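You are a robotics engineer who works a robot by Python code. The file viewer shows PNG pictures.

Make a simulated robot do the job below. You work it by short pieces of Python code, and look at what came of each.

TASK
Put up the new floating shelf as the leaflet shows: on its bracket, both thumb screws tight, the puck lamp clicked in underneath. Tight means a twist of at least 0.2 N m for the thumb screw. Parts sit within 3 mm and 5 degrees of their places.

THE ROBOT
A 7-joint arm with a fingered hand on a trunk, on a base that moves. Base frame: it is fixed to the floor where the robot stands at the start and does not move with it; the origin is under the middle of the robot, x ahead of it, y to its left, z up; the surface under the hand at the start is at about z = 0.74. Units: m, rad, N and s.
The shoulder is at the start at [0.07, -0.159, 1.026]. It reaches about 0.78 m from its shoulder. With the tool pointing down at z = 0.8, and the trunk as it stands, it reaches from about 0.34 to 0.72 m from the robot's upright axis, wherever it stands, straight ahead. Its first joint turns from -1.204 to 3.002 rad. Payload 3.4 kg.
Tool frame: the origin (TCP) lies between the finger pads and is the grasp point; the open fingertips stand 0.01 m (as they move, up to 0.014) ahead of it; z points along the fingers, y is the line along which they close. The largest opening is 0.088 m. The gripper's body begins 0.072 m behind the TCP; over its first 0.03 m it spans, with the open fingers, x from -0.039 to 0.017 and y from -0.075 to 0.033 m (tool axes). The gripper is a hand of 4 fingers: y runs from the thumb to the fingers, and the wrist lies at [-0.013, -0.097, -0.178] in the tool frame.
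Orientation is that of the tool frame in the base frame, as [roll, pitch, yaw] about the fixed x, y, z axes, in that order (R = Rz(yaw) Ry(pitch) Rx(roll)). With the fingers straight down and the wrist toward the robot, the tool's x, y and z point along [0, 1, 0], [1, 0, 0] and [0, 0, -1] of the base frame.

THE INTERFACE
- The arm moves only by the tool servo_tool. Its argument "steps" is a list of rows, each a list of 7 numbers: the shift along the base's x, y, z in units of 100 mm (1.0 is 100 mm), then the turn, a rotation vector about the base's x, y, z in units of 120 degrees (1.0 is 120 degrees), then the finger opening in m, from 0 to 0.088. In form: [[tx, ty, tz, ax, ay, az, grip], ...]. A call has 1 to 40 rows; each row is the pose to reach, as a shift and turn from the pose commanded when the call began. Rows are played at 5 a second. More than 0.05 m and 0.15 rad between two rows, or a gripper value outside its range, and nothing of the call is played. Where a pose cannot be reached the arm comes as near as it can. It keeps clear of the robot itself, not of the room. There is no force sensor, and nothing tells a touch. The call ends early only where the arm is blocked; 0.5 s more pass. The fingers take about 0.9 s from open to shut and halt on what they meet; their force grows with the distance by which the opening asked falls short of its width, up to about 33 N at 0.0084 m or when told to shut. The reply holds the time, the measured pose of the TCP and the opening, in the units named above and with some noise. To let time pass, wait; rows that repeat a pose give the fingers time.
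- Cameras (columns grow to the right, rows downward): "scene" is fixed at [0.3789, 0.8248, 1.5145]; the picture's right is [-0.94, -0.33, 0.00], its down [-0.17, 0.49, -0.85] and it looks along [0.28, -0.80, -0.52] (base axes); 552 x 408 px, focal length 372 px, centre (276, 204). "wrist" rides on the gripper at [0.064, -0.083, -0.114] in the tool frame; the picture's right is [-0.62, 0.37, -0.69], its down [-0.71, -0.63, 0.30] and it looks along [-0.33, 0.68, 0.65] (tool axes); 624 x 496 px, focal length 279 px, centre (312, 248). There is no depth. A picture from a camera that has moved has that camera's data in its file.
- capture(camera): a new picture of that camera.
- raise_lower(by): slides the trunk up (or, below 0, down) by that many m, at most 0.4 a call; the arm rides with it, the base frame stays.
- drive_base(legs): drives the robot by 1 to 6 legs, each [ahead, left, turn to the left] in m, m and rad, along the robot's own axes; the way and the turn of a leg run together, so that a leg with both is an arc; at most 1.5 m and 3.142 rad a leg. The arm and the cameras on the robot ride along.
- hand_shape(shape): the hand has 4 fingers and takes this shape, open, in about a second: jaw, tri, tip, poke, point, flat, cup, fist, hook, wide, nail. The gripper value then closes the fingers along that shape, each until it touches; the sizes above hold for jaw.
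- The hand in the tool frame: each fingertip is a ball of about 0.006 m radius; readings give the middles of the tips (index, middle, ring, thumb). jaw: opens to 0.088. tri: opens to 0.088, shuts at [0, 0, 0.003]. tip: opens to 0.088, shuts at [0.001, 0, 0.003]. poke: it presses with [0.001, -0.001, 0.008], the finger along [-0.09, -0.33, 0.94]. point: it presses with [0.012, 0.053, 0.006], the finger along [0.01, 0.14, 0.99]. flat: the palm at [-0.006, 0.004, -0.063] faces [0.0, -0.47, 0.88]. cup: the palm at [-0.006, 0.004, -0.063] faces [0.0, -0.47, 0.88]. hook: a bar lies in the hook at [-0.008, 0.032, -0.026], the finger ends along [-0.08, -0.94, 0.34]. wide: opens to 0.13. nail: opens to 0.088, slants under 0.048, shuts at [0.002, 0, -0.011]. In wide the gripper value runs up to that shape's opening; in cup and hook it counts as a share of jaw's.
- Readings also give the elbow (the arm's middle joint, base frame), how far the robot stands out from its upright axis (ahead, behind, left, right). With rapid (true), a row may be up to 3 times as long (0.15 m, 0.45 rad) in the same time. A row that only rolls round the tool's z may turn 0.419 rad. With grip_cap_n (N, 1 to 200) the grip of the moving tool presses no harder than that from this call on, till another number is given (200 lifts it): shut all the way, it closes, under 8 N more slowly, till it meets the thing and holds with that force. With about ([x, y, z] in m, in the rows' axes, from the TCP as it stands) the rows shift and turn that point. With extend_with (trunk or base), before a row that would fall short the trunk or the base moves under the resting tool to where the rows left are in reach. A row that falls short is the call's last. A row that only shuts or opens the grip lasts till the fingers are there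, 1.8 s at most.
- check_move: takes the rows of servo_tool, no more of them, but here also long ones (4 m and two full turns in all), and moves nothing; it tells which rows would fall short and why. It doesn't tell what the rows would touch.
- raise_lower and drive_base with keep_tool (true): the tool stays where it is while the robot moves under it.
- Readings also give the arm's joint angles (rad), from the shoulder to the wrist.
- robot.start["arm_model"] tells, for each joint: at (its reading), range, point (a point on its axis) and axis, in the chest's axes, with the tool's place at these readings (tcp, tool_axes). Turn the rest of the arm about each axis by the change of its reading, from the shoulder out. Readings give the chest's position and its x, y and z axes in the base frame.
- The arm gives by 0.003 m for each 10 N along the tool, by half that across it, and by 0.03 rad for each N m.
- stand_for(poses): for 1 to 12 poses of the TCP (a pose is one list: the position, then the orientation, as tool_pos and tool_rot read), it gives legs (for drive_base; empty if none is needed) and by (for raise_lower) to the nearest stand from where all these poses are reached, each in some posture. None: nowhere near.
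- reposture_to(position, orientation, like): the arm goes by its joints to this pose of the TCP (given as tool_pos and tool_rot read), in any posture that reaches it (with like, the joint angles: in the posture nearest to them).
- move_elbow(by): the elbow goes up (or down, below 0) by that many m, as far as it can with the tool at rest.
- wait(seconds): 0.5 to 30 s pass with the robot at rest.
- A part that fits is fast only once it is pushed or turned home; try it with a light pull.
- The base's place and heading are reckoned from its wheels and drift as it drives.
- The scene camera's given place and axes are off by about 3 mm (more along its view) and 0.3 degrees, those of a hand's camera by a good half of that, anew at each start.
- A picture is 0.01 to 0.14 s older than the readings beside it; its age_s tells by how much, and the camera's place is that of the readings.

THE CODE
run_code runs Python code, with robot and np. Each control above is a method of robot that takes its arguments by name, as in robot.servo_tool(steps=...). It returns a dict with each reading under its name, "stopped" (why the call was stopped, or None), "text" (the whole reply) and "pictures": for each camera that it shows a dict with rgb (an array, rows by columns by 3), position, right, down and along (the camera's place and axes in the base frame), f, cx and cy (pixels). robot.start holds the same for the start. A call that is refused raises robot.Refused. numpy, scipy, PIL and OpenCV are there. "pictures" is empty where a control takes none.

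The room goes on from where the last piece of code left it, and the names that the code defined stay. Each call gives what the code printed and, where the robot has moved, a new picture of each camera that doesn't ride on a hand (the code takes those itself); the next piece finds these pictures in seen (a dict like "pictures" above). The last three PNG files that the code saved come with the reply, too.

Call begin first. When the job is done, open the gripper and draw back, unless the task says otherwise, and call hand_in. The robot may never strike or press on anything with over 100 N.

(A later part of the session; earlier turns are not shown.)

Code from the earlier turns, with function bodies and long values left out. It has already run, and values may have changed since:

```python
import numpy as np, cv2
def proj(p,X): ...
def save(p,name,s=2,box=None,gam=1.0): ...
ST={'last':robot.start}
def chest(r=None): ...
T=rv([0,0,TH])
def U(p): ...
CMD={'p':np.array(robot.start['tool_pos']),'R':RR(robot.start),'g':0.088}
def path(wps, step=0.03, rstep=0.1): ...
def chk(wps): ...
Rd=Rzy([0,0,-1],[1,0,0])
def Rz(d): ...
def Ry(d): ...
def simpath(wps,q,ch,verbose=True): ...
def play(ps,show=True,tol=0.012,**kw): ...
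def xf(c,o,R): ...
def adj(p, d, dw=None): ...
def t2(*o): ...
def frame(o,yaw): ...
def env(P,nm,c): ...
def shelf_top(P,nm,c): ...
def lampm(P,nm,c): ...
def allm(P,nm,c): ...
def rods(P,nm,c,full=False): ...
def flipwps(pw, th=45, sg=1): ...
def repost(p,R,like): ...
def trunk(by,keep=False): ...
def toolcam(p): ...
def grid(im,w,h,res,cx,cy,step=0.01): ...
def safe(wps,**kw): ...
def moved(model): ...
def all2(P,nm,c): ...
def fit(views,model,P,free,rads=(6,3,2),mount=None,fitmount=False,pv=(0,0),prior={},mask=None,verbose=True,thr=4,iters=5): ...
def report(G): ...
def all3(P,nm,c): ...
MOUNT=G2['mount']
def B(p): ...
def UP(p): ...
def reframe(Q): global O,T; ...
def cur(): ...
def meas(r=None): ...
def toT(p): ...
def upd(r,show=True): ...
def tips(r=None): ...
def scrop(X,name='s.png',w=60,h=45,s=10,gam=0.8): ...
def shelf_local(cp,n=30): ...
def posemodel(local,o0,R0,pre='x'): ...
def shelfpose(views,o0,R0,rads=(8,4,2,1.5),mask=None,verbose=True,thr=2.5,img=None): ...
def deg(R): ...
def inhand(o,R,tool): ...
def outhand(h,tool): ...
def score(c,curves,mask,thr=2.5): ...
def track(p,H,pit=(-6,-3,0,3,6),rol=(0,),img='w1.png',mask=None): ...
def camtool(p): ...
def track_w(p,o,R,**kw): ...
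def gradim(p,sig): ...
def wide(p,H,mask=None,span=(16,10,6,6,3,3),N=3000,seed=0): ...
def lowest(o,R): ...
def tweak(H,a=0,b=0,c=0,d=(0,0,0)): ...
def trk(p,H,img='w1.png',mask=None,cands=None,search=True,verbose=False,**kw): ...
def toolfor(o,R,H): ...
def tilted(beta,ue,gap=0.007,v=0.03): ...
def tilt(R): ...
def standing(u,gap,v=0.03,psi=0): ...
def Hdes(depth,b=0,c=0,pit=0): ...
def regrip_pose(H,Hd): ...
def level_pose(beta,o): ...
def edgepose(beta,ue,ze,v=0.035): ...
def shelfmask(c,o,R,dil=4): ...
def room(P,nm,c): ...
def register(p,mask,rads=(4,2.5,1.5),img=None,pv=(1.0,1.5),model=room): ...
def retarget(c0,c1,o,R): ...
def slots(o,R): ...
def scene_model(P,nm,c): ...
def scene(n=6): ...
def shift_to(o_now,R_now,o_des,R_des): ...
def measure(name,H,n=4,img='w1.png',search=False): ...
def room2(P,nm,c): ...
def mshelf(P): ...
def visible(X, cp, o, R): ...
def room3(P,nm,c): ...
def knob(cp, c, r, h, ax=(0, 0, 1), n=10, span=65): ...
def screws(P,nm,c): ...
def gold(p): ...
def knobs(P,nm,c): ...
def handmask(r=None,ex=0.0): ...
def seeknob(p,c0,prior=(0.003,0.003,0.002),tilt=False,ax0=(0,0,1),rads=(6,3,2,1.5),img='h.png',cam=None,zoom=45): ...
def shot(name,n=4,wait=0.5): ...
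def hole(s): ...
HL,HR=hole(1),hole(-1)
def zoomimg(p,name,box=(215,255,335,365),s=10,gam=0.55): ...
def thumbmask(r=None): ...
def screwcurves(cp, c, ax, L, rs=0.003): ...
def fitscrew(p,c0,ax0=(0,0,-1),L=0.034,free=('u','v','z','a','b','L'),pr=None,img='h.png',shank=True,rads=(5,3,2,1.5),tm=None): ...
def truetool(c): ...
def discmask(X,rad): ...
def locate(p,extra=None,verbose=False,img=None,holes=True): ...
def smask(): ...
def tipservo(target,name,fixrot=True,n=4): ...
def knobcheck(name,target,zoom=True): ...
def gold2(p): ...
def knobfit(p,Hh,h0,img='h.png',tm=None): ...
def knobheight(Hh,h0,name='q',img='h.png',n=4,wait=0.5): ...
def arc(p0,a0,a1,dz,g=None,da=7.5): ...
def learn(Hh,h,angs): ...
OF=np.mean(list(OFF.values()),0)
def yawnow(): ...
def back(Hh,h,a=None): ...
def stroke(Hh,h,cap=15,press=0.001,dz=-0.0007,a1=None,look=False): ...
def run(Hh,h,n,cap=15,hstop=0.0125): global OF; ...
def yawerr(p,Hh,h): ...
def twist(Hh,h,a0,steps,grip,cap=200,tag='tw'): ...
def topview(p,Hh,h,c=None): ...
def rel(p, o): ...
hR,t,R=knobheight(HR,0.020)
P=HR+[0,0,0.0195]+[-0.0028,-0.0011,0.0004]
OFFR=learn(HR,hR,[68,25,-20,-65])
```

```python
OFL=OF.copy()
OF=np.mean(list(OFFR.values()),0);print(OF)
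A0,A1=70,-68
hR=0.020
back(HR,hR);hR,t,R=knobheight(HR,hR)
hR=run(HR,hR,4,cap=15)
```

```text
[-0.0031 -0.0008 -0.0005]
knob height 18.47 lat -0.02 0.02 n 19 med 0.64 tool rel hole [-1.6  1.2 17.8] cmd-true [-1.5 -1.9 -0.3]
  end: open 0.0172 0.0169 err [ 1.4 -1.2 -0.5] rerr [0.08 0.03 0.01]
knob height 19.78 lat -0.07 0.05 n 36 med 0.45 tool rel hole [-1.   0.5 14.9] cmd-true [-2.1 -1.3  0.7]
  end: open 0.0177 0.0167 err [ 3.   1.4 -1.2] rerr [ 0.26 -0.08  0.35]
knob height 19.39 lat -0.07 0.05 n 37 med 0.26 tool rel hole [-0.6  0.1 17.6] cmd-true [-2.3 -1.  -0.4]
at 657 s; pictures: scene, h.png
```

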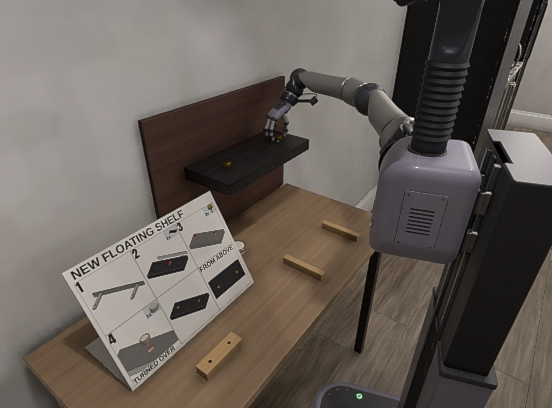

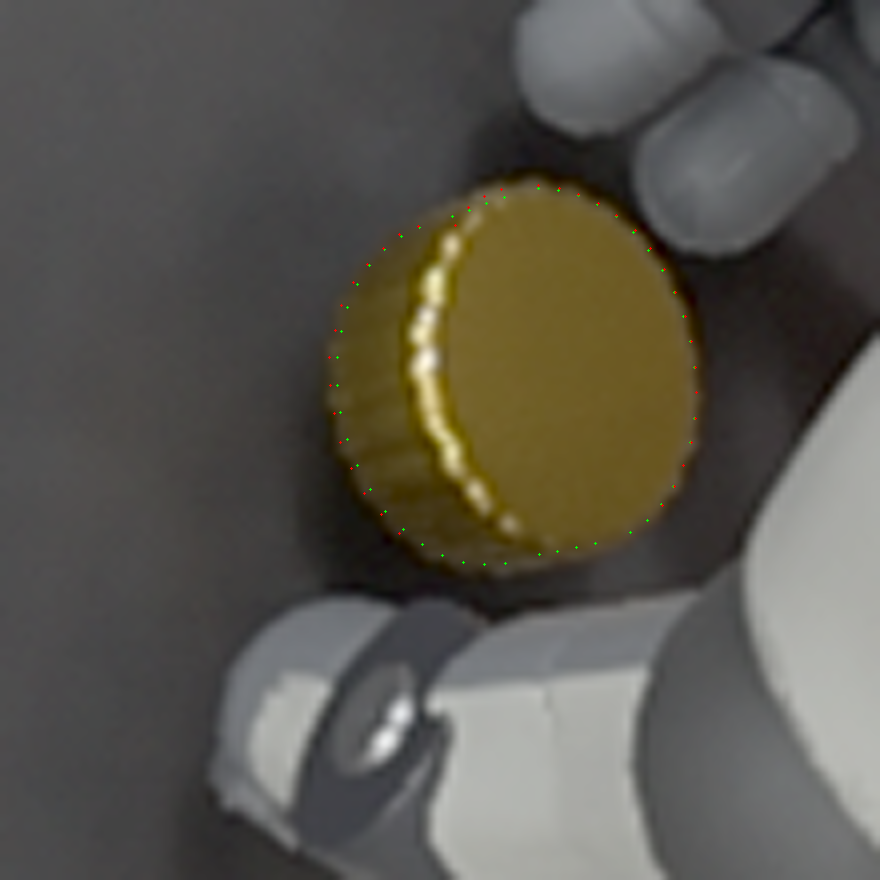

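```python
def run2(Hh,h,n,cap=15):
    global OF
    for i in range(n):
        stroke(Hh,h,cap,press=0.0004,dz=-0.0005);hp=h-0.00037;back(Hh,hp);hm,t,R=knobheight(Hh,hp,n=3)
        h=hp+np.clip(hm-hp,-0.0003,0.0004)*0.7
        OF=OF+0.25*((cur()[0]-t)-OF)
        if h<0.0164: break
    return h
hR=run2(HR,hR,6);print(hR)
```

```text
end: open 0.0177 0.0157 err [1.1 0.5 0.3] rerr [ 0.33 -0.11  0.07]
knob height 19.10 lat -0.09 0.07 n 37 med 0.40 tool rel hole [-0.6  0.4 17.2] cmd-true [-2.1 -1.3 -0.4]
  end: open 0.0164 0.015 err [ 2.7 -0.2  0.4] rerr [ 0.12 -0.2   0.07]
knob height 18.64 lat -0.08 0.07 n 37 med 0.39 tool rel hole [-1.1  0.4 16.4] cmd-true [-1.4 -1.4  0. ]
  end: open 0.016 0.0156 err [ 1.4 -1.4  0. ] rerr [-0.05  0.04  0.24]
knob height 18.25 lat -0.08 0.06 n 37 med 0.28 tool rel hole [ 0.4  1.  17.2] cmd-true [-2.7 -2.1 -1.2]
  end: open 0.0149 0.0149 err [ 1.5 -1.1 -0. ] rerr [-0.12  0.2  -0.22]
knob height 17.89 lat -0.08 0.07 n 38 med 0.32 tool rel hole [ 0.3 -0.  16.3] cmd-true [-2.7 -1.3 -0.8]
  end: open 0.015 0.0157 err [ 0.7 -1.3  1.4] rerr [0.16 0.   0.01]
knob height 17.46 lat -0.08 0.06 n 40 med 0.32 tool rel hole [ 0.2 -0.6 15.4] cmd-true [-2.7 -0.8 -0.5]
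  end: open 0.0171 0.0158 err [0.7 0.5 1.2] rerr [-0.13 -0.24  0.07]
knob height 17.07 lat -0.08 0.06 n 38 med 0.31 tool rel hole [ 1.   0.3 14.3] cmd-true [-3.5 -1.5  0.3]
0.017079695900260435
at 739 s; pictures: scene, h.png
```

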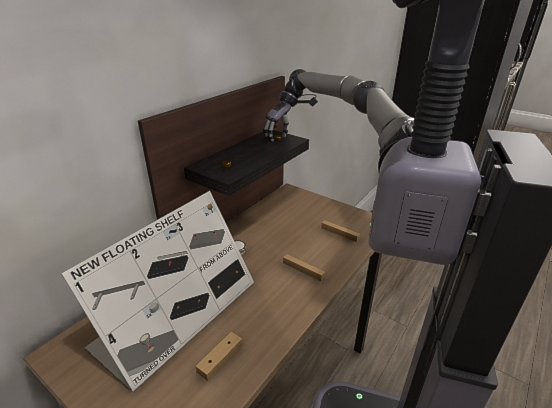

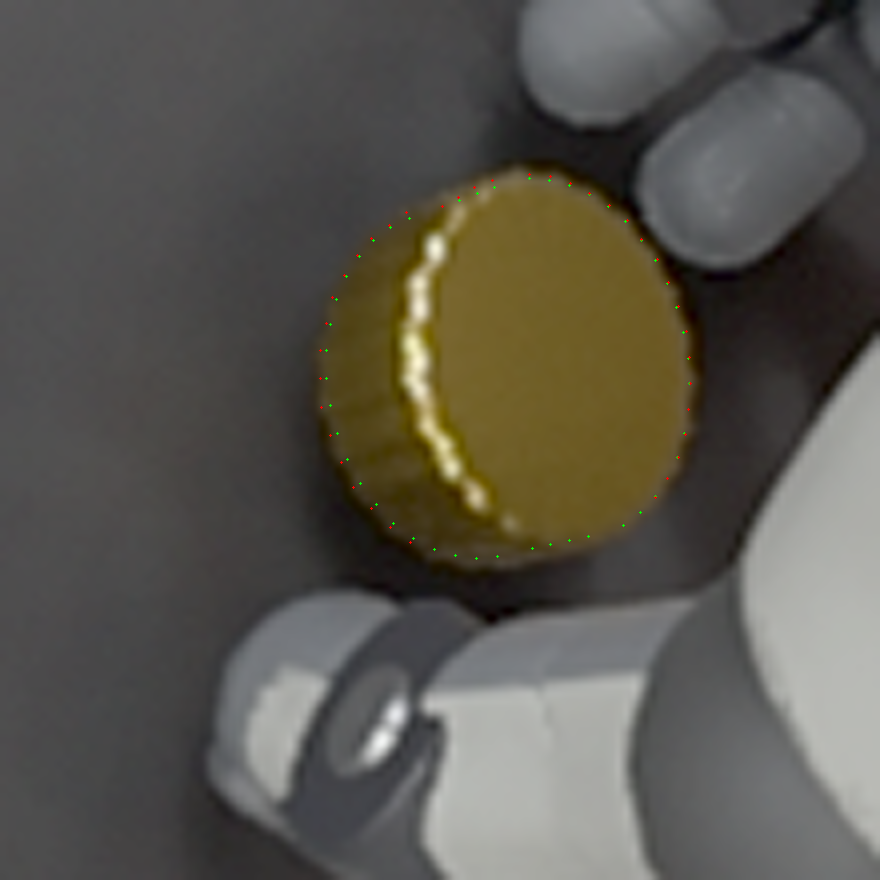

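```python
hR=run2(HR,hR,2);print(hR)
def feelstroke(Hh,h,cap=15,da=8,lim=0.0028):
    play(path([(None,None,0.0)]),show=False,grip_cap_n=cap)
    P1=cur()[0]-[0,0,0.0004];a=yawnow();seat=False
    def tw():
        f=np.array(ST['last']['fingertips']);return (f[0,0]+f[1,0])/2-f[3,0]
    w0=tw();log=[]
    while a-da>A1:
        a-=da;play(path([(P1,Rz(a)@Rd)],rstep=0.15),show=False);w=tw()-w0
        log.append((round(a),round(w*1e3,1),np.round(np.array(ST['last']['fingertips'])[[0,1,3],0]*1e3,1).tolist()))
        if abs(w)>lim: seat=True;break
    for l in log: print(l)
    play(path([(None,None,0.04)]),show=False)
    return seat
seat=feelstroke(HR,hR);print(seat)
hm,t,R=knobheight(HR,hR-0.0002)
```

```text
end: open 0.0175 0.0176 err [ 0.3 -0.6  0.1] rerr [ 0.2  -0.1   0.18]
knob height 16.22 lat -0.07 0.06 n 38 med 0.73 tool rel hole [-0.8 -1.  15.1] cmd-true [-2.  -0.3 -0.7]
  end: open 0.0193 0.0173 err [-0.1 -0.6  0.1] rerr [0.15 0.18 0.18]
knob height 16.35 lat -0.09 0.07 n 39 med 0.33 tool rel hole [ 0.5  0.1 14.4] cmd-true [-3.1 -1.2 -0.7]
0.016287064709462888
(62, np.float64(0.0), [8.2, -7.0, -0.4])
(54, np.float64(-0.8), [6.7, -7.0, -0.4])
(46, np.float64(-0.9), [6.7, -8.5, -1.0])
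(38, np.float64(-0.9), [6.7, -8.5, -1.0])
(30, np.float64(-2.3), [6.7, -8.5, 0.4])
(22, np.float64(-2.3), [6.7, -8.5, 0.4])
(14, np.float64(-0.3), [6.7, -7.6, -1.2])
(6, np.float64(-0.6), [6.7, -8.3, -1.2])
(-2, np.float64(-0.2), [7.5, -8.3, -1.2])
(-10, np.float64(-0.2), [7.5, -8.3, -1.2])
(-18, np.float64(-1.6), [7.5, -8.3, 0.2])
(-26, np.float64(-0.5), [7.5, -8.3, -0.9])
(-34, np.float64(-0.5), [7.5, -8.3, -0.9])
(-42, np.float64(-0.5), [7.5, -8.3, -0.9])
(-50, np.float64(-0.2), [8.0, -8.2, -0.9])
(-58, np.float64(-0.2), [8.0, -8.2, -0.9])
(-66, np.float64(-1.7), [7.0, -8.2, 0.1])
False
knob height 16.09 lat 0.02 0.01 n 31 med 0.25 tool rel hole [ 0.5 -0.7 12.7] cmd-true [-3.  -0.3  0.7]
at 786 s; pictures: scene, h.png
```

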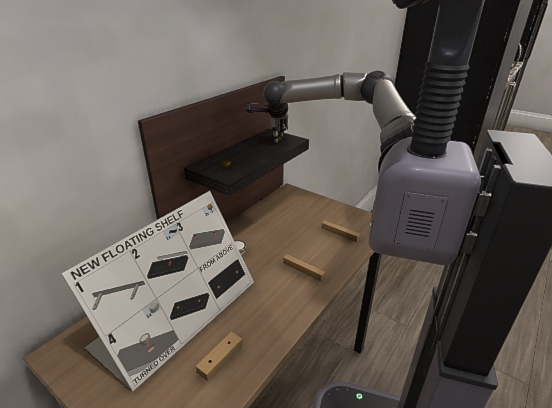

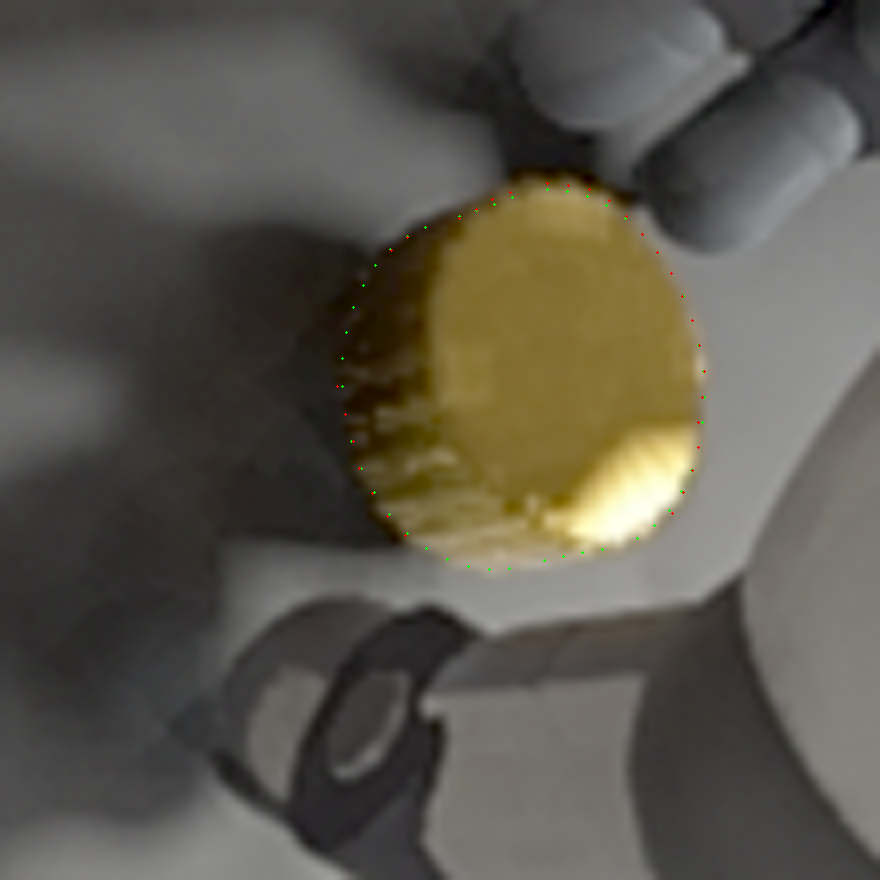

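```python
hR=0.016
back(HR,hR);hm,t,R=knobheight(HR,hR)
seat=feelstroke(HR,hR,lim=0.0030);print(seat)
hm,t,R=knobheight(HR,hR)
```

```text
knob height 16.02 lat -0.09 0.07 n 39 med 0.45 tool rel hole [ 0.3 -0.2 13.5] cmd-true [-3.  -0.8 -0. ]
(62, np.float64(2.3), [7.5, -7.3, -1.8])
(54, np.float64(2.1), [9.1, -8.4, -1.3])
(46, np.float64(1.8), [8.5, -8.4, -1.3])
(38, np.float64(-0.1), [7.5, -8.4, 0.1])
(30, np.float64(-0.1), [7.5, -8.4, 0.1])
(22, np.float64(-0.2), [7.5, -8.4, 0.2])
(14, np.float64(-0.2), [7.5, -8.4, 0.2])
(6, np.float64(0.7), [6.6, -8.4, -1.2])
(-2, np.float64(1.2), [7.5, -8.4, -1.2])
(-10, np.float64(3.0), [7.5, -6.7, -2.2])
(-18, np.float64(2.4), [7.5, -7.9, -2.2])
(-26, np.float64(-12.5), [5.9, -8.3, 11.7])
True
knob height 15.23 lat 0.07 0.07 n 37 med 0.49 tool rel hole [ 1.   0.9 13.8] cmd-true [-3.7 -2.  -0.7]
at 806 s; pictures: scene, h.png
```

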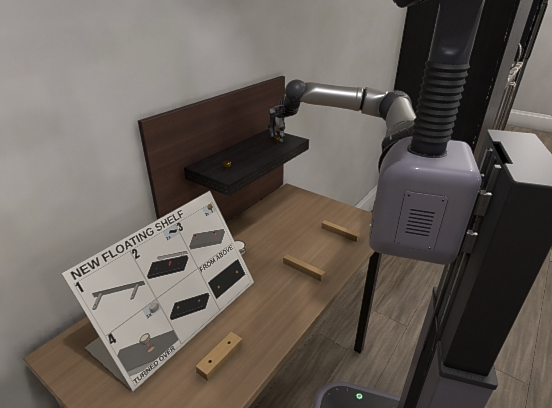

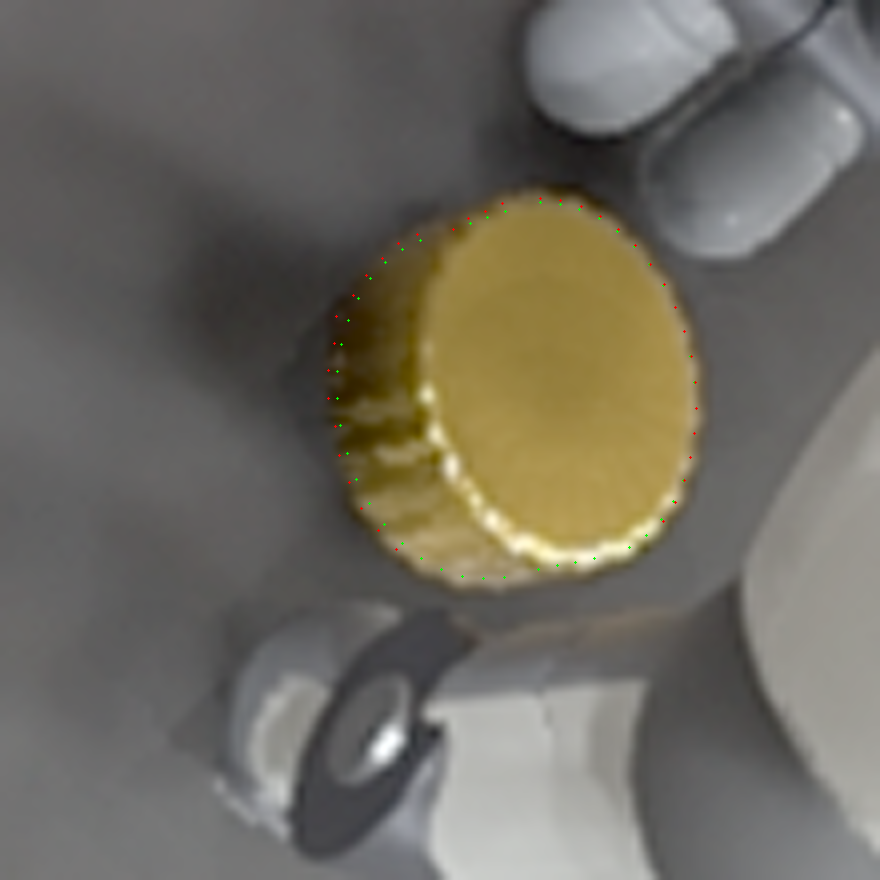

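```python
safe([(cur()[0]+[0,0,0.05],None,0.042)],step=0.015)
def Rt(psi,pit): return Rz(psi)@Rd@Ry(-(90-pit))
print(Rt(57,35).round(2))
safe([(HR+[-0.03,0,0.10],Rz(40)@Rd)])
r=robot.hand_shape(shape='tip');upd(r);CMD['g']=0.088;print(r['fingertips'])
play(path([(None,None,0.04)]));print(ST['last']['fingertips'])
q=np.array(ST['last']['joint angles']);c_,C_=chest();ch=(U(c_),T.T@C_)
for H in (HR,HL):
    P=H+[0,0,0.011]
    wps=[(P+[-0.02,0,0.06],Rt(65,35)),(P,Rt(65,35)),(P,Rt(85,35)),(P,Rt(55,35)),(P,Rt(25,35))]
    simpath([cur()]+wps,q,ch);print(chk(wps))
p=shot('tipshape');save(p,'a.png',2,None,0.7)
```

```text
t 806.9 stop None pos [ 0.845  -0.0821  1.0916] err [ 2.2 -1.  -0.1] rerr [-0.  -0.1  0.2] open 0.0417 q [ 2.65  1.45  0.69  1.6  -1.97 -1.35  0.91]
[[-0.48  0.54  0.69]
 [ 0.31  0.84 -0.45]
 [-0.82  0.   -0.57]]
t 809.8 stop None pos [ 0.817  -0.0802  1.1288] err [ 1.5 -0.1  0.3] rerr [0.1 0.2 0.1] open 0.0417 q [ 2.72  1.48  0.76  1.29 -1.24 -1.37 -0.57]
t 810.7 stop None pos [ 0.817  -0.0803  1.1288] err [ 1.6 -0.2  0.3] rerr [-0.   0.3  0.1] open 0.0835 q [ 2.72  1.48  0.76  1.28 -1.24 -1.37 -0.57]
[[0.0015, 0.0491, 0.0024], [-0.0077, -0.0031, -0.0358], [-0.0212, -0.0062, -0.0464], [-0.0004, -0.0501, 0.0007]]
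t 812.4 stop None pos [ 0.817  -0.0803  1.1288] err [ 1.6 -0.2  0.3] rerr [-0.   0.3  0.1] open 0.0398 q [ 2.72  1.48  0.76  1.28 -1.24 -1.37 -0.57]
[[0.0005, 0.0257, 0.0033], [-0.0072, -0.003, -0.0393], [-0.0209, -0.0058, -0.0464], [-0.0002, -0.0277, 0.0029]]
[ 0.83 -0.08  1.1 ] [ 2.7   2.05  0.92  1.93 -1.87 -1.   -1.18] 0.0 el [ 0.41 -0.16  1.07] wr [ 0.66 -0.11  1.21]
[ 0.85 -0.08  1.04] [ 2.7   2.08  0.75  1.85 -1.9  -0.83 -1.24] 0.0 el [ 0.4  -0.15  1.06] wr [ 0.68 -0.11  1.15]
[ 0.85 -0.08  1.04] [ 2.87  2.08  0.72  1.61 -1.44 -1.05 -1.86] 0.0 el [ 0.42 -0.15  1.06] wr [ 0.7  -0.16  1.15]
[ 0.85 -0.08  1.04] [ 2.87  2.17  0.65  1.93 -2.24 -0.95 -0.98] 0.0 el [ 0.41 -0.14  1.03] wr [ 0.68 -0.08  1.15]
[ 0.85 -0.08  1.04] [ 2.92  1.76  0.26  1.97 -2.74 -1.19  0.07] 0.0001 el [ 0.46 -0.16  1.13] wr [0.7  0.   1.15]
every row is in reach
fingertips at the last pose, as now bent (base frame): [[0.816, -0.319, 1.038], [0.783, -0.293, 1.068], [0.78, -0.296, 1.083], [0.763, -0.327, 1.038]]
[0.83 0.18 1.1 ] [ 2.42  1.17  0.74  2.17 -2.44 -0.88  0.24] 0.0 el [ 0.53 -0.11  1.26] wr [0.66 0.15 1.21]
[0.85 0.18 1.04] [ 2.22  1.13  0.73  2.09 -2.68 -0.8   0.41] 0.0 el [ 0.55 -0.09  1.24] wr [0.68 0.15 1.15]
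[0.85 0.18 1.04] [ 2.44  1.21  0.48  2.03 -2.52 -0.32  0.04] 0.0001 el [ 0.52 -0.12  1.25] wr [0.7  0.1  1.15]
[0.85 0.18 1.04] [ 2.22  0.99  0.71  2.08 -2.65 -0.99  0.6 ] 0.0 el [ 0.56 -0.07  1.26] wr [0.68 0.18 1.15]
[0.85 0.18 1.04] [ 2.08  0.67  0.84  1.85 -2.36 -1.46  0.86] 0.0 el [0.6  0.02 1.28] wr [0.7  0.26 1.15]
every row is in reach
fingertips at the last pose, as now bent (base frame): [[0.889, -0.069, 1.038], [0.856, -0.043, 1.068], [0.853, -0.046, 1.083], [0.837, -0.077, 1.038]]
at 813 s; pictures: scene, a.png
```

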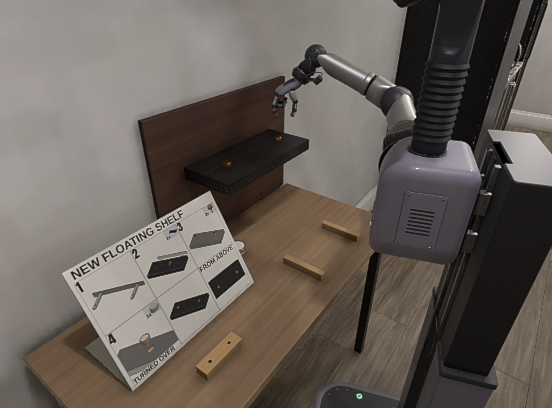

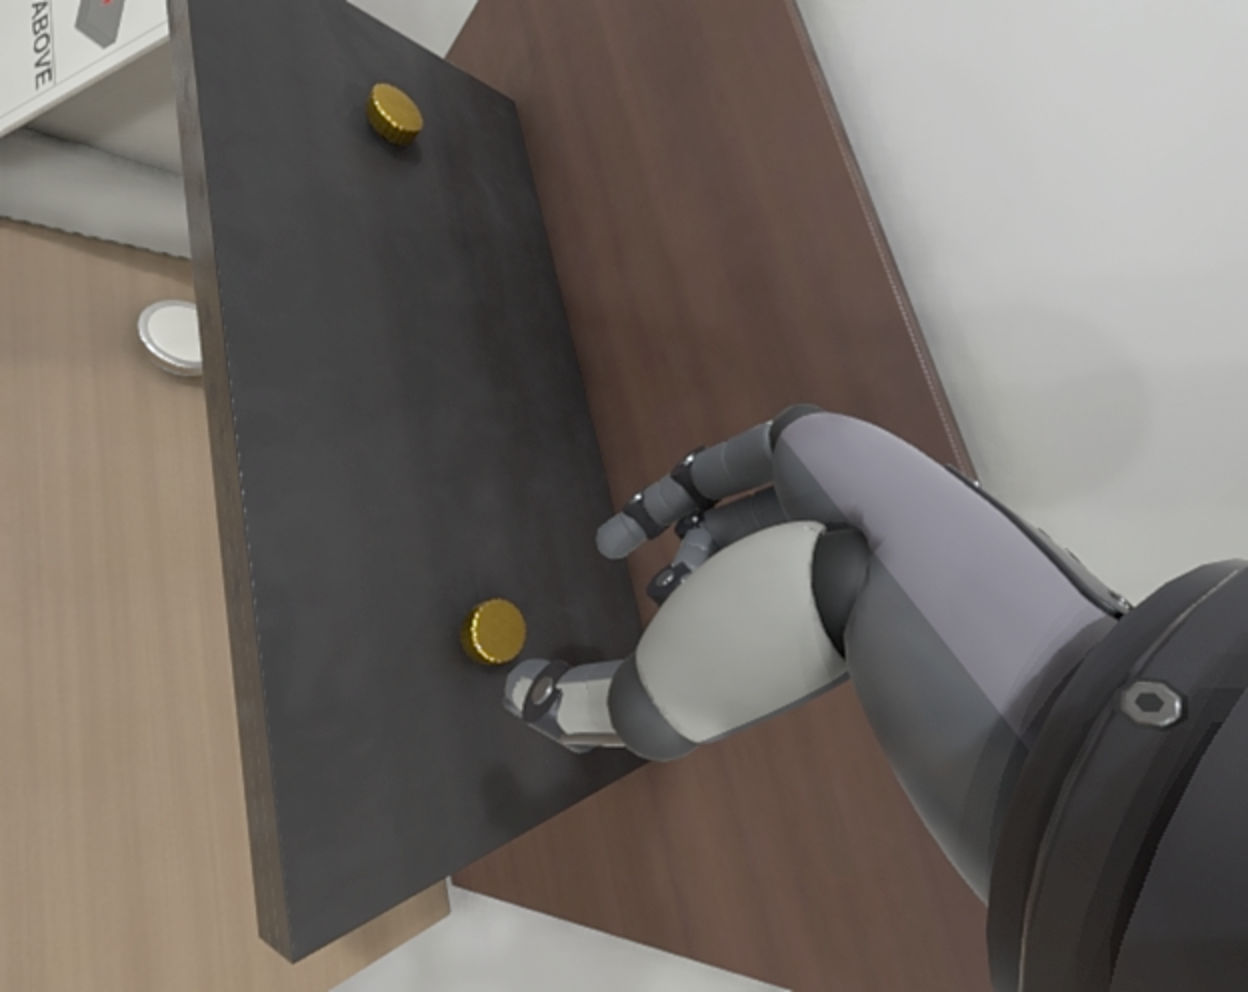

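```python
PIT=35
def ppose(H,psi,up=0.0,pit=None,zc=0.0108):
    R=Rt(psi,pit or PIT);return H+[0,0,zc+up]-R@np.array([0,0,0.003]),R
P,R=ppose(HR,65,0.06)
safe([(P+[-0.01,0,0.02],R),(P,R)])
p=shot('tl0');c,(t,Rr)=locate(p,verbose=True,img='h.png',holes=False);print((t-P)*1e3,deg(Rr@R.T))
scrop(P) 
```

```text
t 816.9 stop None pos [ 0.8441 -0.079   1.0996] err [ 0.9  0.  -1.5] rerr [-0.2  0.1  0.2] open 0.04 q [ 2.6   1.94  0.93  1.85 -1.8  -0.89 -1.17]
n 68 med 0.169 in<.7 0.96 
g pL:7/0.2 pR:1/-0.0 pT:12/-0.2 sFP:5/-0.1 sFT:10/0.0 sBT:19/-0.0 sRT:11/-0.0 sLT:3/0.3
[[ 0.1  1.3  0.1 -0.1 -1.6 -3.8]] [0.06 0.15 0.15 0.37 0.53 0.32]
[ 2.2406  2.1103 -0.5234] [-0.12  0.    0.13]
at 817 s; pictures: scene, h.png, s.png
```

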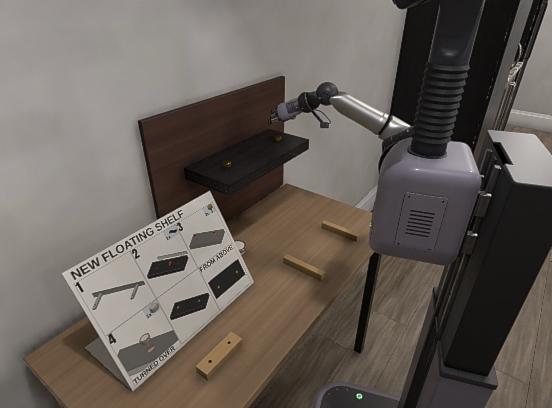

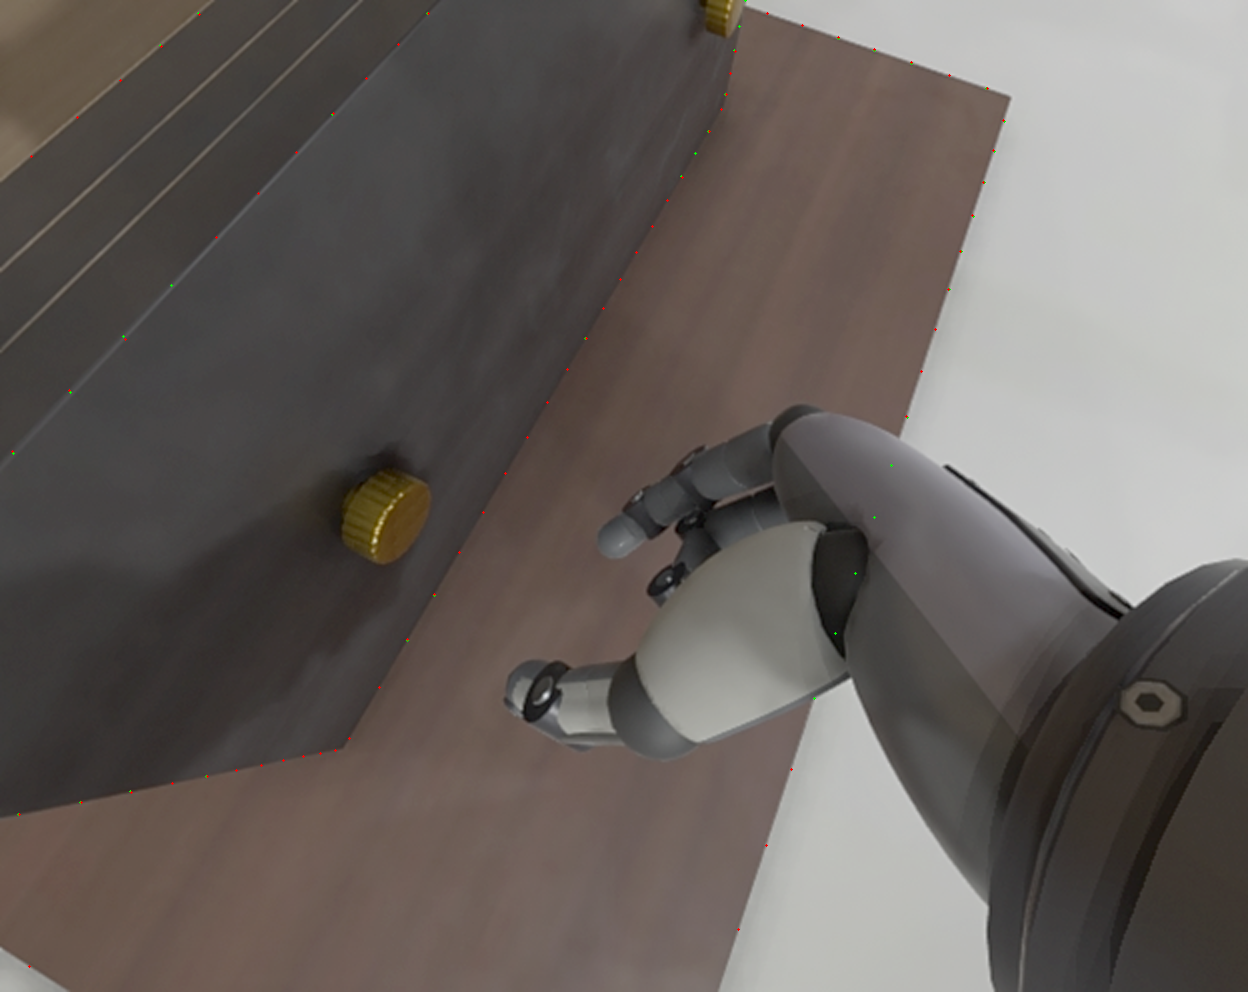

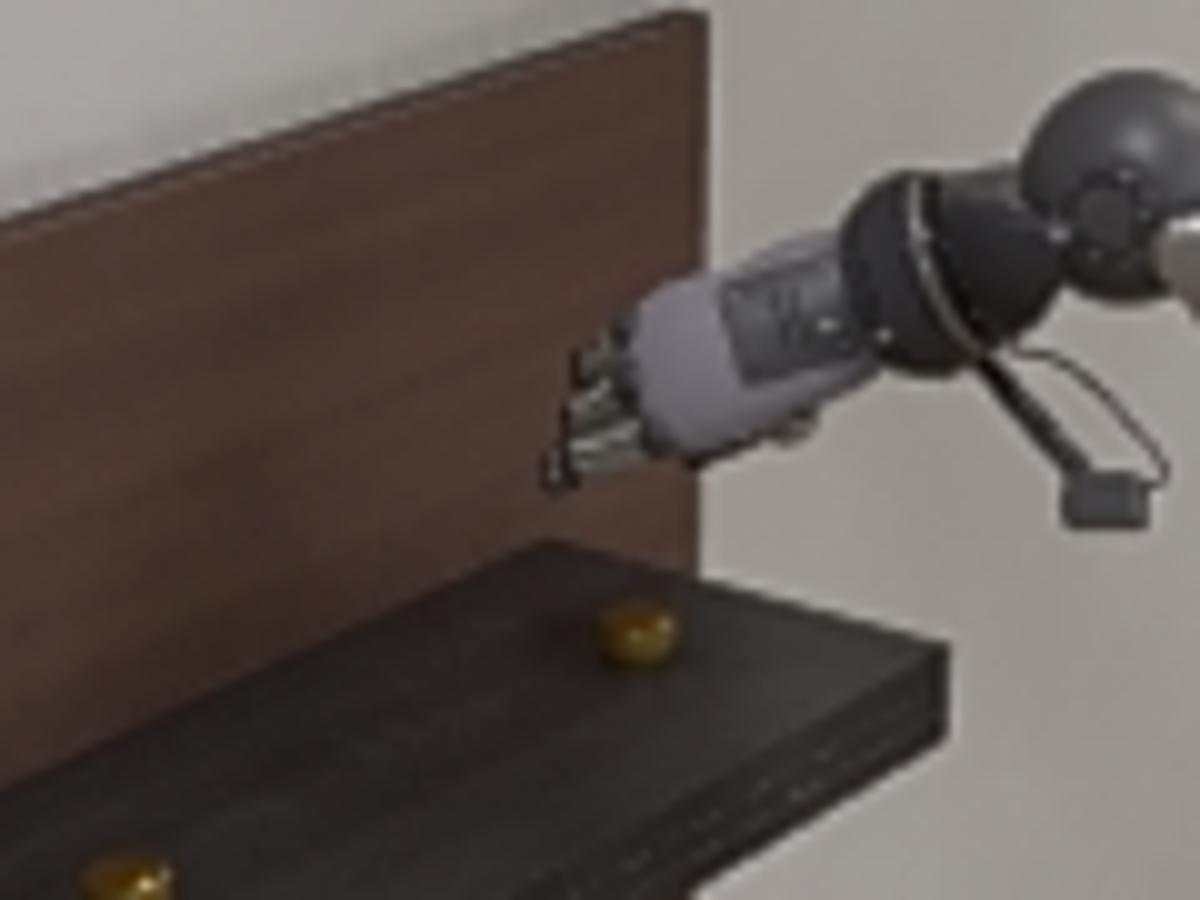

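```python
def kmask(p):
    ex=np.zeros((496,624),np.uint8);c0=adj(p,MOUNT)
    for H in (HL,HR):
        X=H+[0,0,0.009];d=(X-c0['position'])@c0['along']
        if d>0.02:
            uv=proj(c0,X)
            if np.all(np.abs(uv)<3000): cv2.circle(ex,(int(uv[0]),int(uv[1])),int(279*0.019/d),1,-1)
    return ex>0
def where(name,n=4,img=None,verbose=False,wait=0.5):
    p=shot(name,n=n,wait=wait);c,(t,R)=locate(p,kmask(p),verbose=verbose,img=img,holes=False);p['c']=c;p['true']=(t,R);return p,t,R
P,R=ppose(HR,65,0.02);OT=P*0+[-0.0022,-0.0021,0.0005]
safe([(P+OT,R,0.042)],step=0.01)
p,t,Rr=where('tl1',verbose=True);print((t-P)*1e3,deg(Rr@R.T));OT=cur()[0]-t
P,R=ppose(HR,65,0.004)
safe([(P+OT,R,0.042)],step=0.005)
p,t,Rr=where('tl2',verbose=True,img='h.png');print((t-P)*1e3,deg(Rr@R.T));OT=cur()[0]-t
zoomimg(p,'a.png',(215,235,365,375),8)
```

```text
t 818.7 stop None pos [ 0.842  -0.0796  1.0624] err [1.  1.5 0.8] rerr [-0.1 -0.   0.2] open 0.0417 q [ 2.56  2.    0.88  1.86 -1.83 -0.81 -1.2 ]
n 75 med 0.197 in<.7 0.88 
g pL:6/0.3 pT:12/-0.2 sFP:11/0.0 sFT:17/-0.0 sBT:13/-0.1 sRT:13/-0.1 sLT:3/0.3
[[ 1.   2.4 -0.1 -0.2 -2.  -0.9]] [0.08 0.14 0.09 0.31 0.41 0.35]
[-0.4274 -0.1096  1.6701] [-0.09 -0.08  0.13]
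t 820.4 stop None pos [ 0.8431 -0.0803  1.0437] err [ 1.6  0.7 -0.2] rerr [-0.1  0.   0.1] open 0.0417 q [ 2.58  2.02  0.82  1.85 -1.85 -0.77 -1.22]
n 68 med 0.15 in<.7 0.84 
g pL:5/0.9 pT:11/-0.1 sFP:14/-0.0 sFT:17/-0.0 sBT:7/-0.0 sRT:11/-0.1 sLT:3/0.1
[[-0.2  1.4 -0.8 -0.8 -3.   1.7]] [0.07 0.21 0.07 0.3  0.4  0.47]
[ 0.8374 -0.4049 -0.8254] [-0.12 -0.15  0.21]
at 821 s; pictures: scene, h.png, a.png
```

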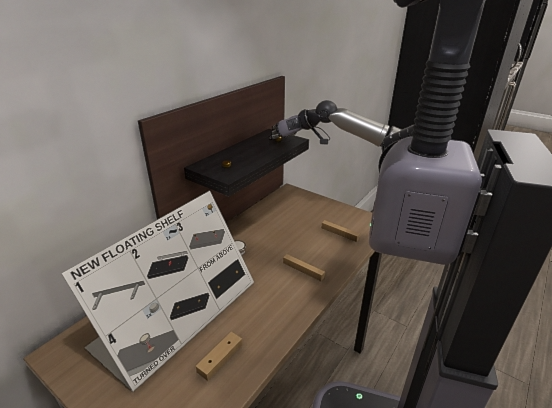

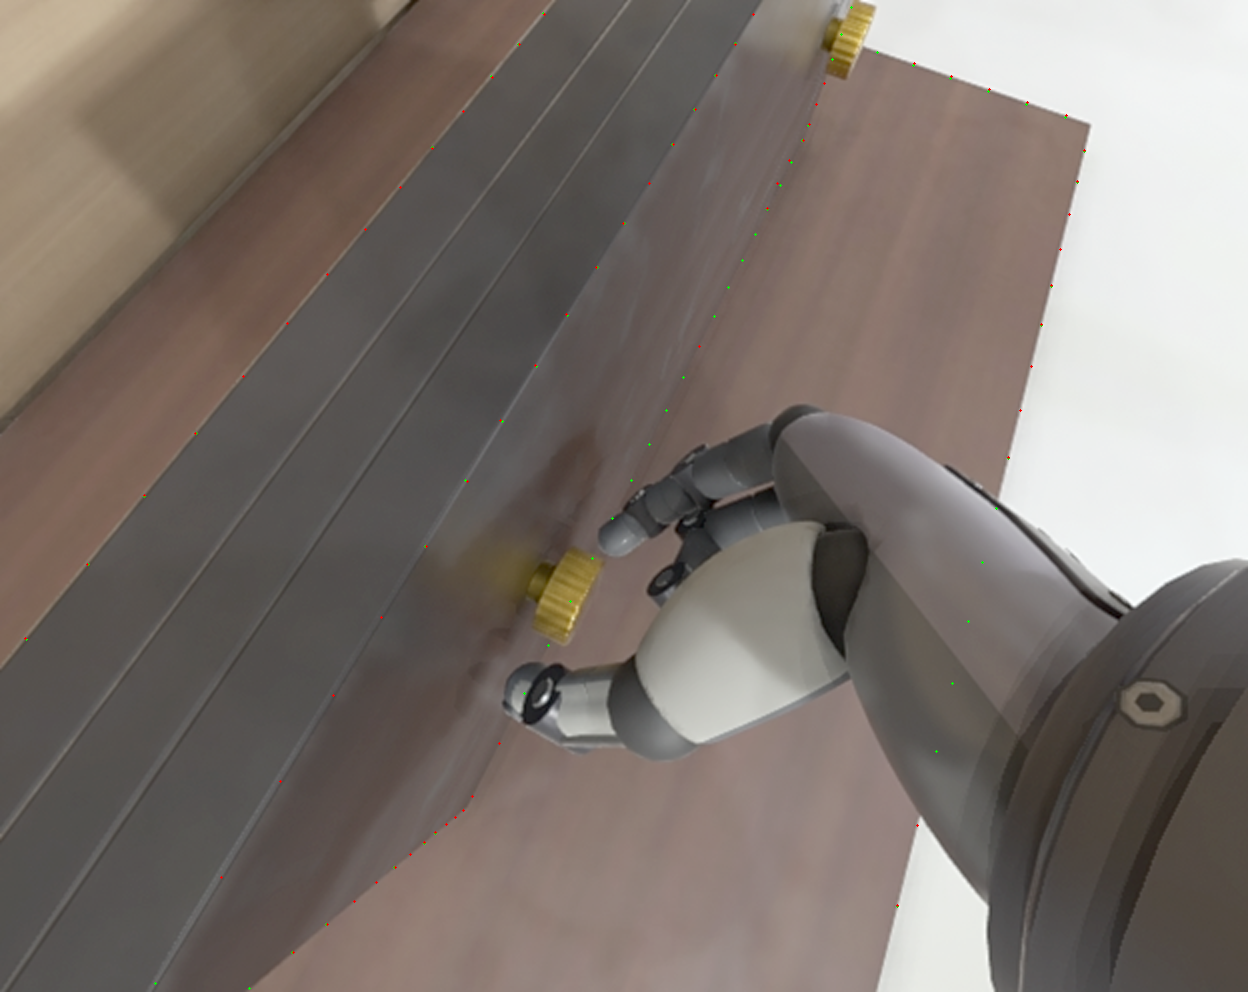

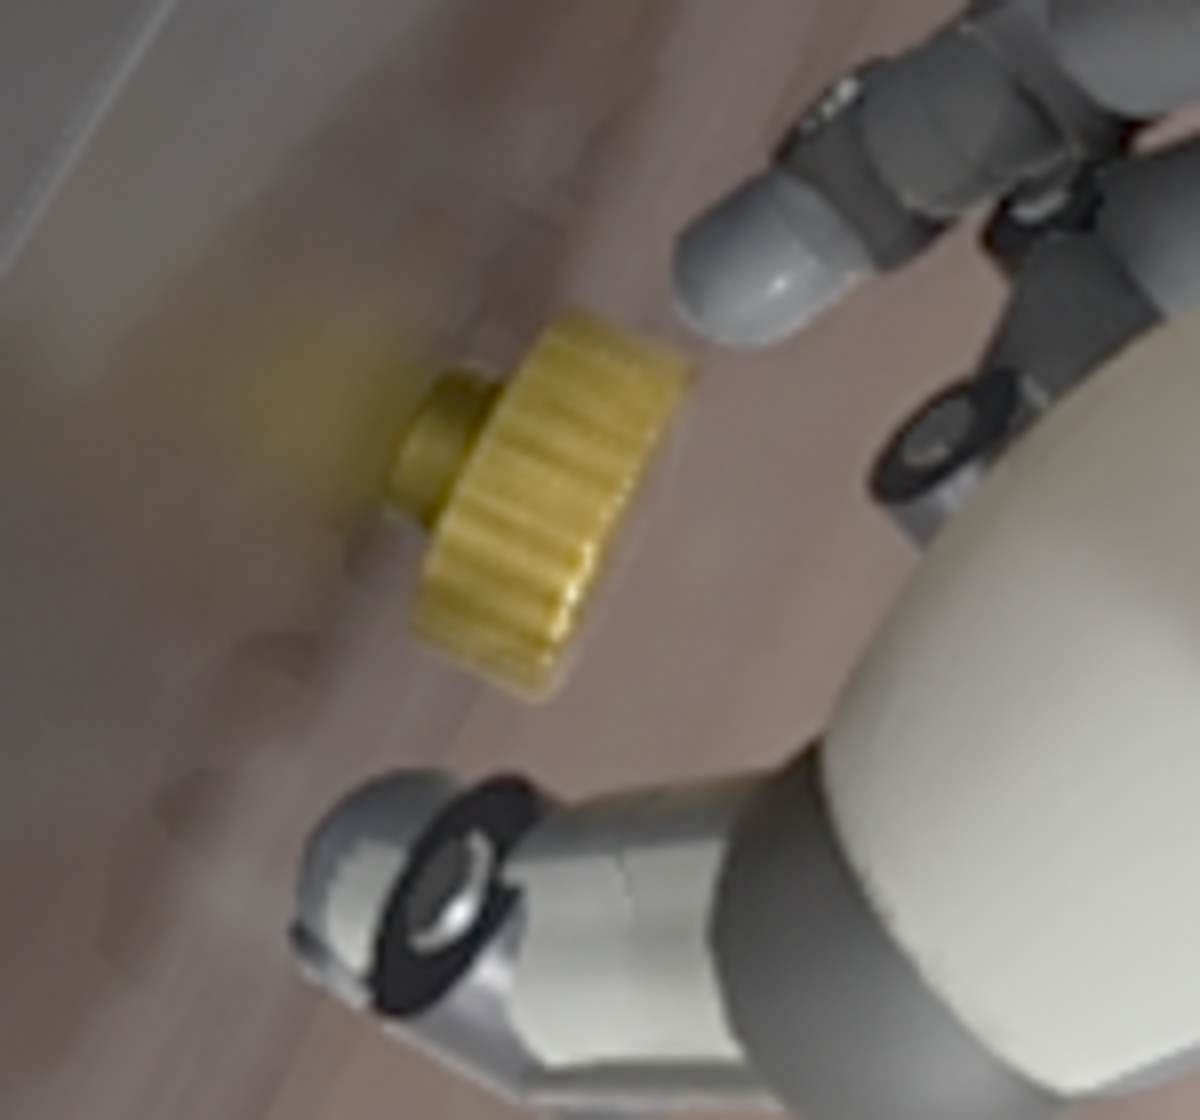

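```python
def unwrap(c,H,a0=110,a1=250,res=0.25,z0=0.0075,z1=0.0145):
    an=np.radians(np.arange(a0,a1,res));zs=np.linspace(z1,z0,24)
    X=H+np.stack([0.012*np.cos(an)[None]+0*zs[:,None],0.012*np.sin(an)[None]+0*zs[:,None],zs[:,None]+0*an[None]],-1)
    uv=proj(c,X).astype(np.float32)-0.5
    return cv2.remap(c['rgb'],uv[...,0],uv[...,1],cv2.INTER_CUBIC)
def setp(H,psi,g=None,dz=0.0):
    P,R=ppose(H,psi,dz);play(path([(P+OT,R,g)],step=0.004,rstep=0.06),show=False);return P,R
def rep(name,H,psi,n=3):
    p,t,Rr=where(name,n=n);P,R=ppose(H,psi);f=np.array(ST['last']['fingertips'])[[0,3]]
    print(psi,'rot',deg(Rr@R.T),'read',deg(meas()[1]@R.T),'pos',np.round((t-P)*1e3,1),'open',ST['last']['opening'],np.round(f*1e3,1).tolist());return p,t,Rr
setp(HR,65);p,t,Rr=rep('b0',HR,65);OT=cur()[0]-t
setp(HR,72);
ims=[]
for a in (70,65,60,55,50,45):
    setp(HR,a);p,t,Rr=rep('b%d'%a,HR,a);ims.append(unwrap(p['c'],HR))
save(np.vstack(ims),'a.png',2)
```

```text
65 rot [-0.11 -0.12  0.24] read [-0.11  0.05  0.11] pos [ 0.5 -0.8 -0.7] open 0.0417 [[0.0, 26.4, 2.9], [0.2, -28.4, 1.8]]
70 rot [ 0.12 -0.06  0.19] read [ 0.02 -0.01  0.01] pos [-1.   0.9  0.8] open 0.0417 [[0.0, 26.4, 2.9], [-0.2, -28.3, 2.0]]
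65 rot [ 0.01 -0.15  0.16] read [-0.01 -0.06  0.14] pos [-0.4  0.2  1.4] open 0.0417 [[0.0, 26.4, 2.9], [-0.2, -28.3, 2.0]]
60 rot [ 0.17 -0.08  0.17] read [ 0.19 -0.05  0.1 ] pos [-0.2  0.1 -0.2] open 0.0417 [[0.0, 26.4, 2.9], [-0.2, -28.3, 2.0]]
55 rot [ 0.03 -0.18  0.17] read [-0.05 -0.04  0.05] pos [-1.2  1.5  1. ] open 0.0417 [[0.0, 26.4, 2.9], [-0.2, -28.3, 2.0]]
50 rot [ 0.21 -0.12  0.11] read [ 0.14  0.03 -0.01] pos [-0.8  0.4  1.1] open 0.0417 [[0.0, 26.4, 2.9], [-0.2, -28.3, 2.0]]
45 rot [-0.06 -0.32  0.18] read [-0.22 -0.19  0.08] pos [-0.1  0.7  0.8] open 0.0417 [[0.0, 26.4, 2.9], [-0.2, -28.3, 2.0]]
at 832 s; pictures: scene, a.png
```

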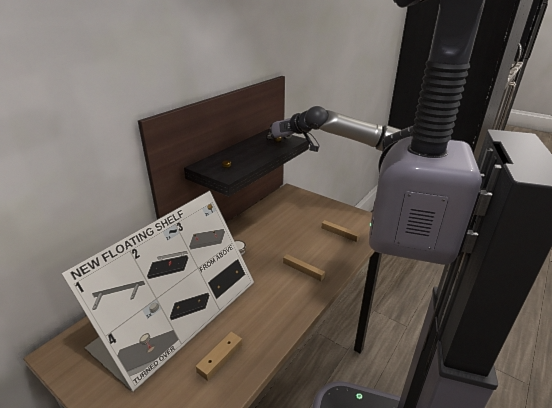

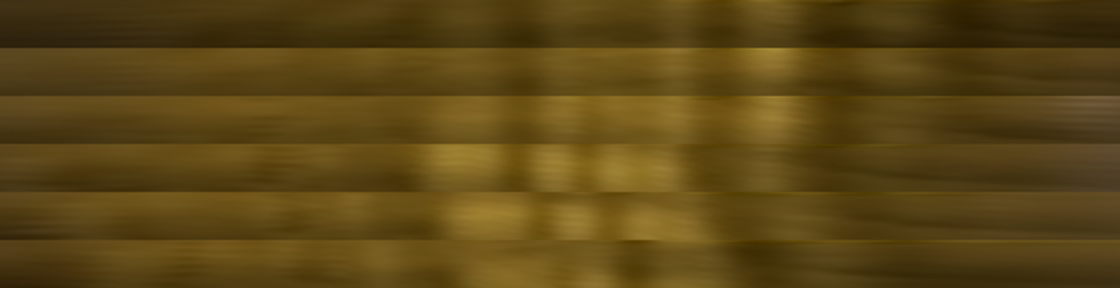

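```python
def ptwist(H,psi0,das,cap,tag='pt',lim=0.004):
    global OT
    setp(H,psi0+2,0.042);setp(H,psi0);p,t,Rr=rep(tag+'o',H,psi0)
    P,R=ppose(H,psi0);e=t-P
    if np.linalg.norm(e)>0.0009:
        OT=OT-0.8*e;setp(H,psi0);p,t,Rr=rep(tag+'o',H,psi0)
    ims=[];zs=[]
    def add(p): ims.append(unwrap(p['c'],H));zs.append((255*(p['rgb'][245:365,235:355]/255.)**0.6).astype(np.uint8))
    add(p)
    play(path([(None,None,0.0)]),show=False,grip_cap_n=cap)
    p,t,Rr=rep(tag+'c',H,psi0);add(p);f0=np.array(ST['last']['fingertips'])[[0,3]];o0=ST['last']['opening']
    for da in das:
        setp(H,psi0-da);p,t,Rr=rep(tag+str(da),H,psi0-da);add(p);f=np.array(ST['last']['fingertips'])[[0,3]]
        if np.abs((f-f0)[:,0]).max()>lim or ST['last']['opening']<o0-0.005: print('slipping');break
    play(path([(None,None,0.042)]),show=False)
    p,t,Rr=rep(tag+'e',H,psi0-da);add(p)
    save(np.vstack(ims),'a.png',2)
    while len(zs)%4: zs.append(zs[0]*0)
    save(np.vstack([np.hstack(zs[i:i+4]) for i in range(0,len(zs),4)]),'b.png',3)
ptwist(HR,70,[4,8,12,16,20],20)
```

```text
70 rot [ 0.02 -0.08  0.28] read [0.12 0.07 0.27] pos [-1.3  0.3  0.5] open 0.0417 [[0.0, 26.4, 2.9], [-0.2, -28.3, 2.0]]
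70 rot [ 0.01 -0.08  0.29] read [0.12 0.07 0.27] pos [-0.1 -0.3 -0.2] open 0.0417 [[0.0, 26.4, 2.9], [-0.2, -28.3, 2.0]]
70 rot [-0.01 -0.06  0.28] read [0.12 0.07 0.27] pos [-0.1 -0.4 -0.1] open 0.0179 [[-0.1, 14.7, 3.2], [0.6, -15.1, 2.7]]
66 rot [-0.26 -0.25  0.24] read [-0.27 -0.07  0.23] pos [-0.2 -0.  -0.2] open 0.0171 [[-0.1, 14.7, 3.2], [0.0, -14.8, 2.9]]
62 rot [-0.04 -0.13  0.25] read [-0.02 -0.06  0.26] pos [-0.4 -0.  -0.4] open 0.0169 [[-0.1, 14.7, 3.2], [-1.0, -16.3, 2.8]]
58 rot [ 0.14 -0.09  0.29] read [0.04 0.03 0.2 ] pos [ 0.3  0.2 -0.2] open 0.0167 [[-0.1, 14.7, 3.2], [-1.0, -16.3, 2.8]]
54 rot [-0.15 -0.25  0.42] read [-0.21 -0.14  0.39] pos [ 0.6 -0.2  0.1] open 0.0168 [[-0.1, 14.7, 3.2], [-1.0, -16.3, 2.8]]
50 rot [ 0.06 -0.54  0.15] read [ 0.05 -0.42  0.2 ] pos [ 0.7 -0.7  1.4] open 0.0185 [[3.7, 14.3, 2.8], [1.0, -15.7, 3.0]]
50 rot [-0.02 -0.22  0.03] read [-0.09 -0.08  0.01] pos [-0.7 -0.2 -0.3] open 0.0419 [[-0.9, 27.3, 3.4], [-0.2, -27.7, 2.4]]
at 850 s; pictures: scene, a.png, b.png
```

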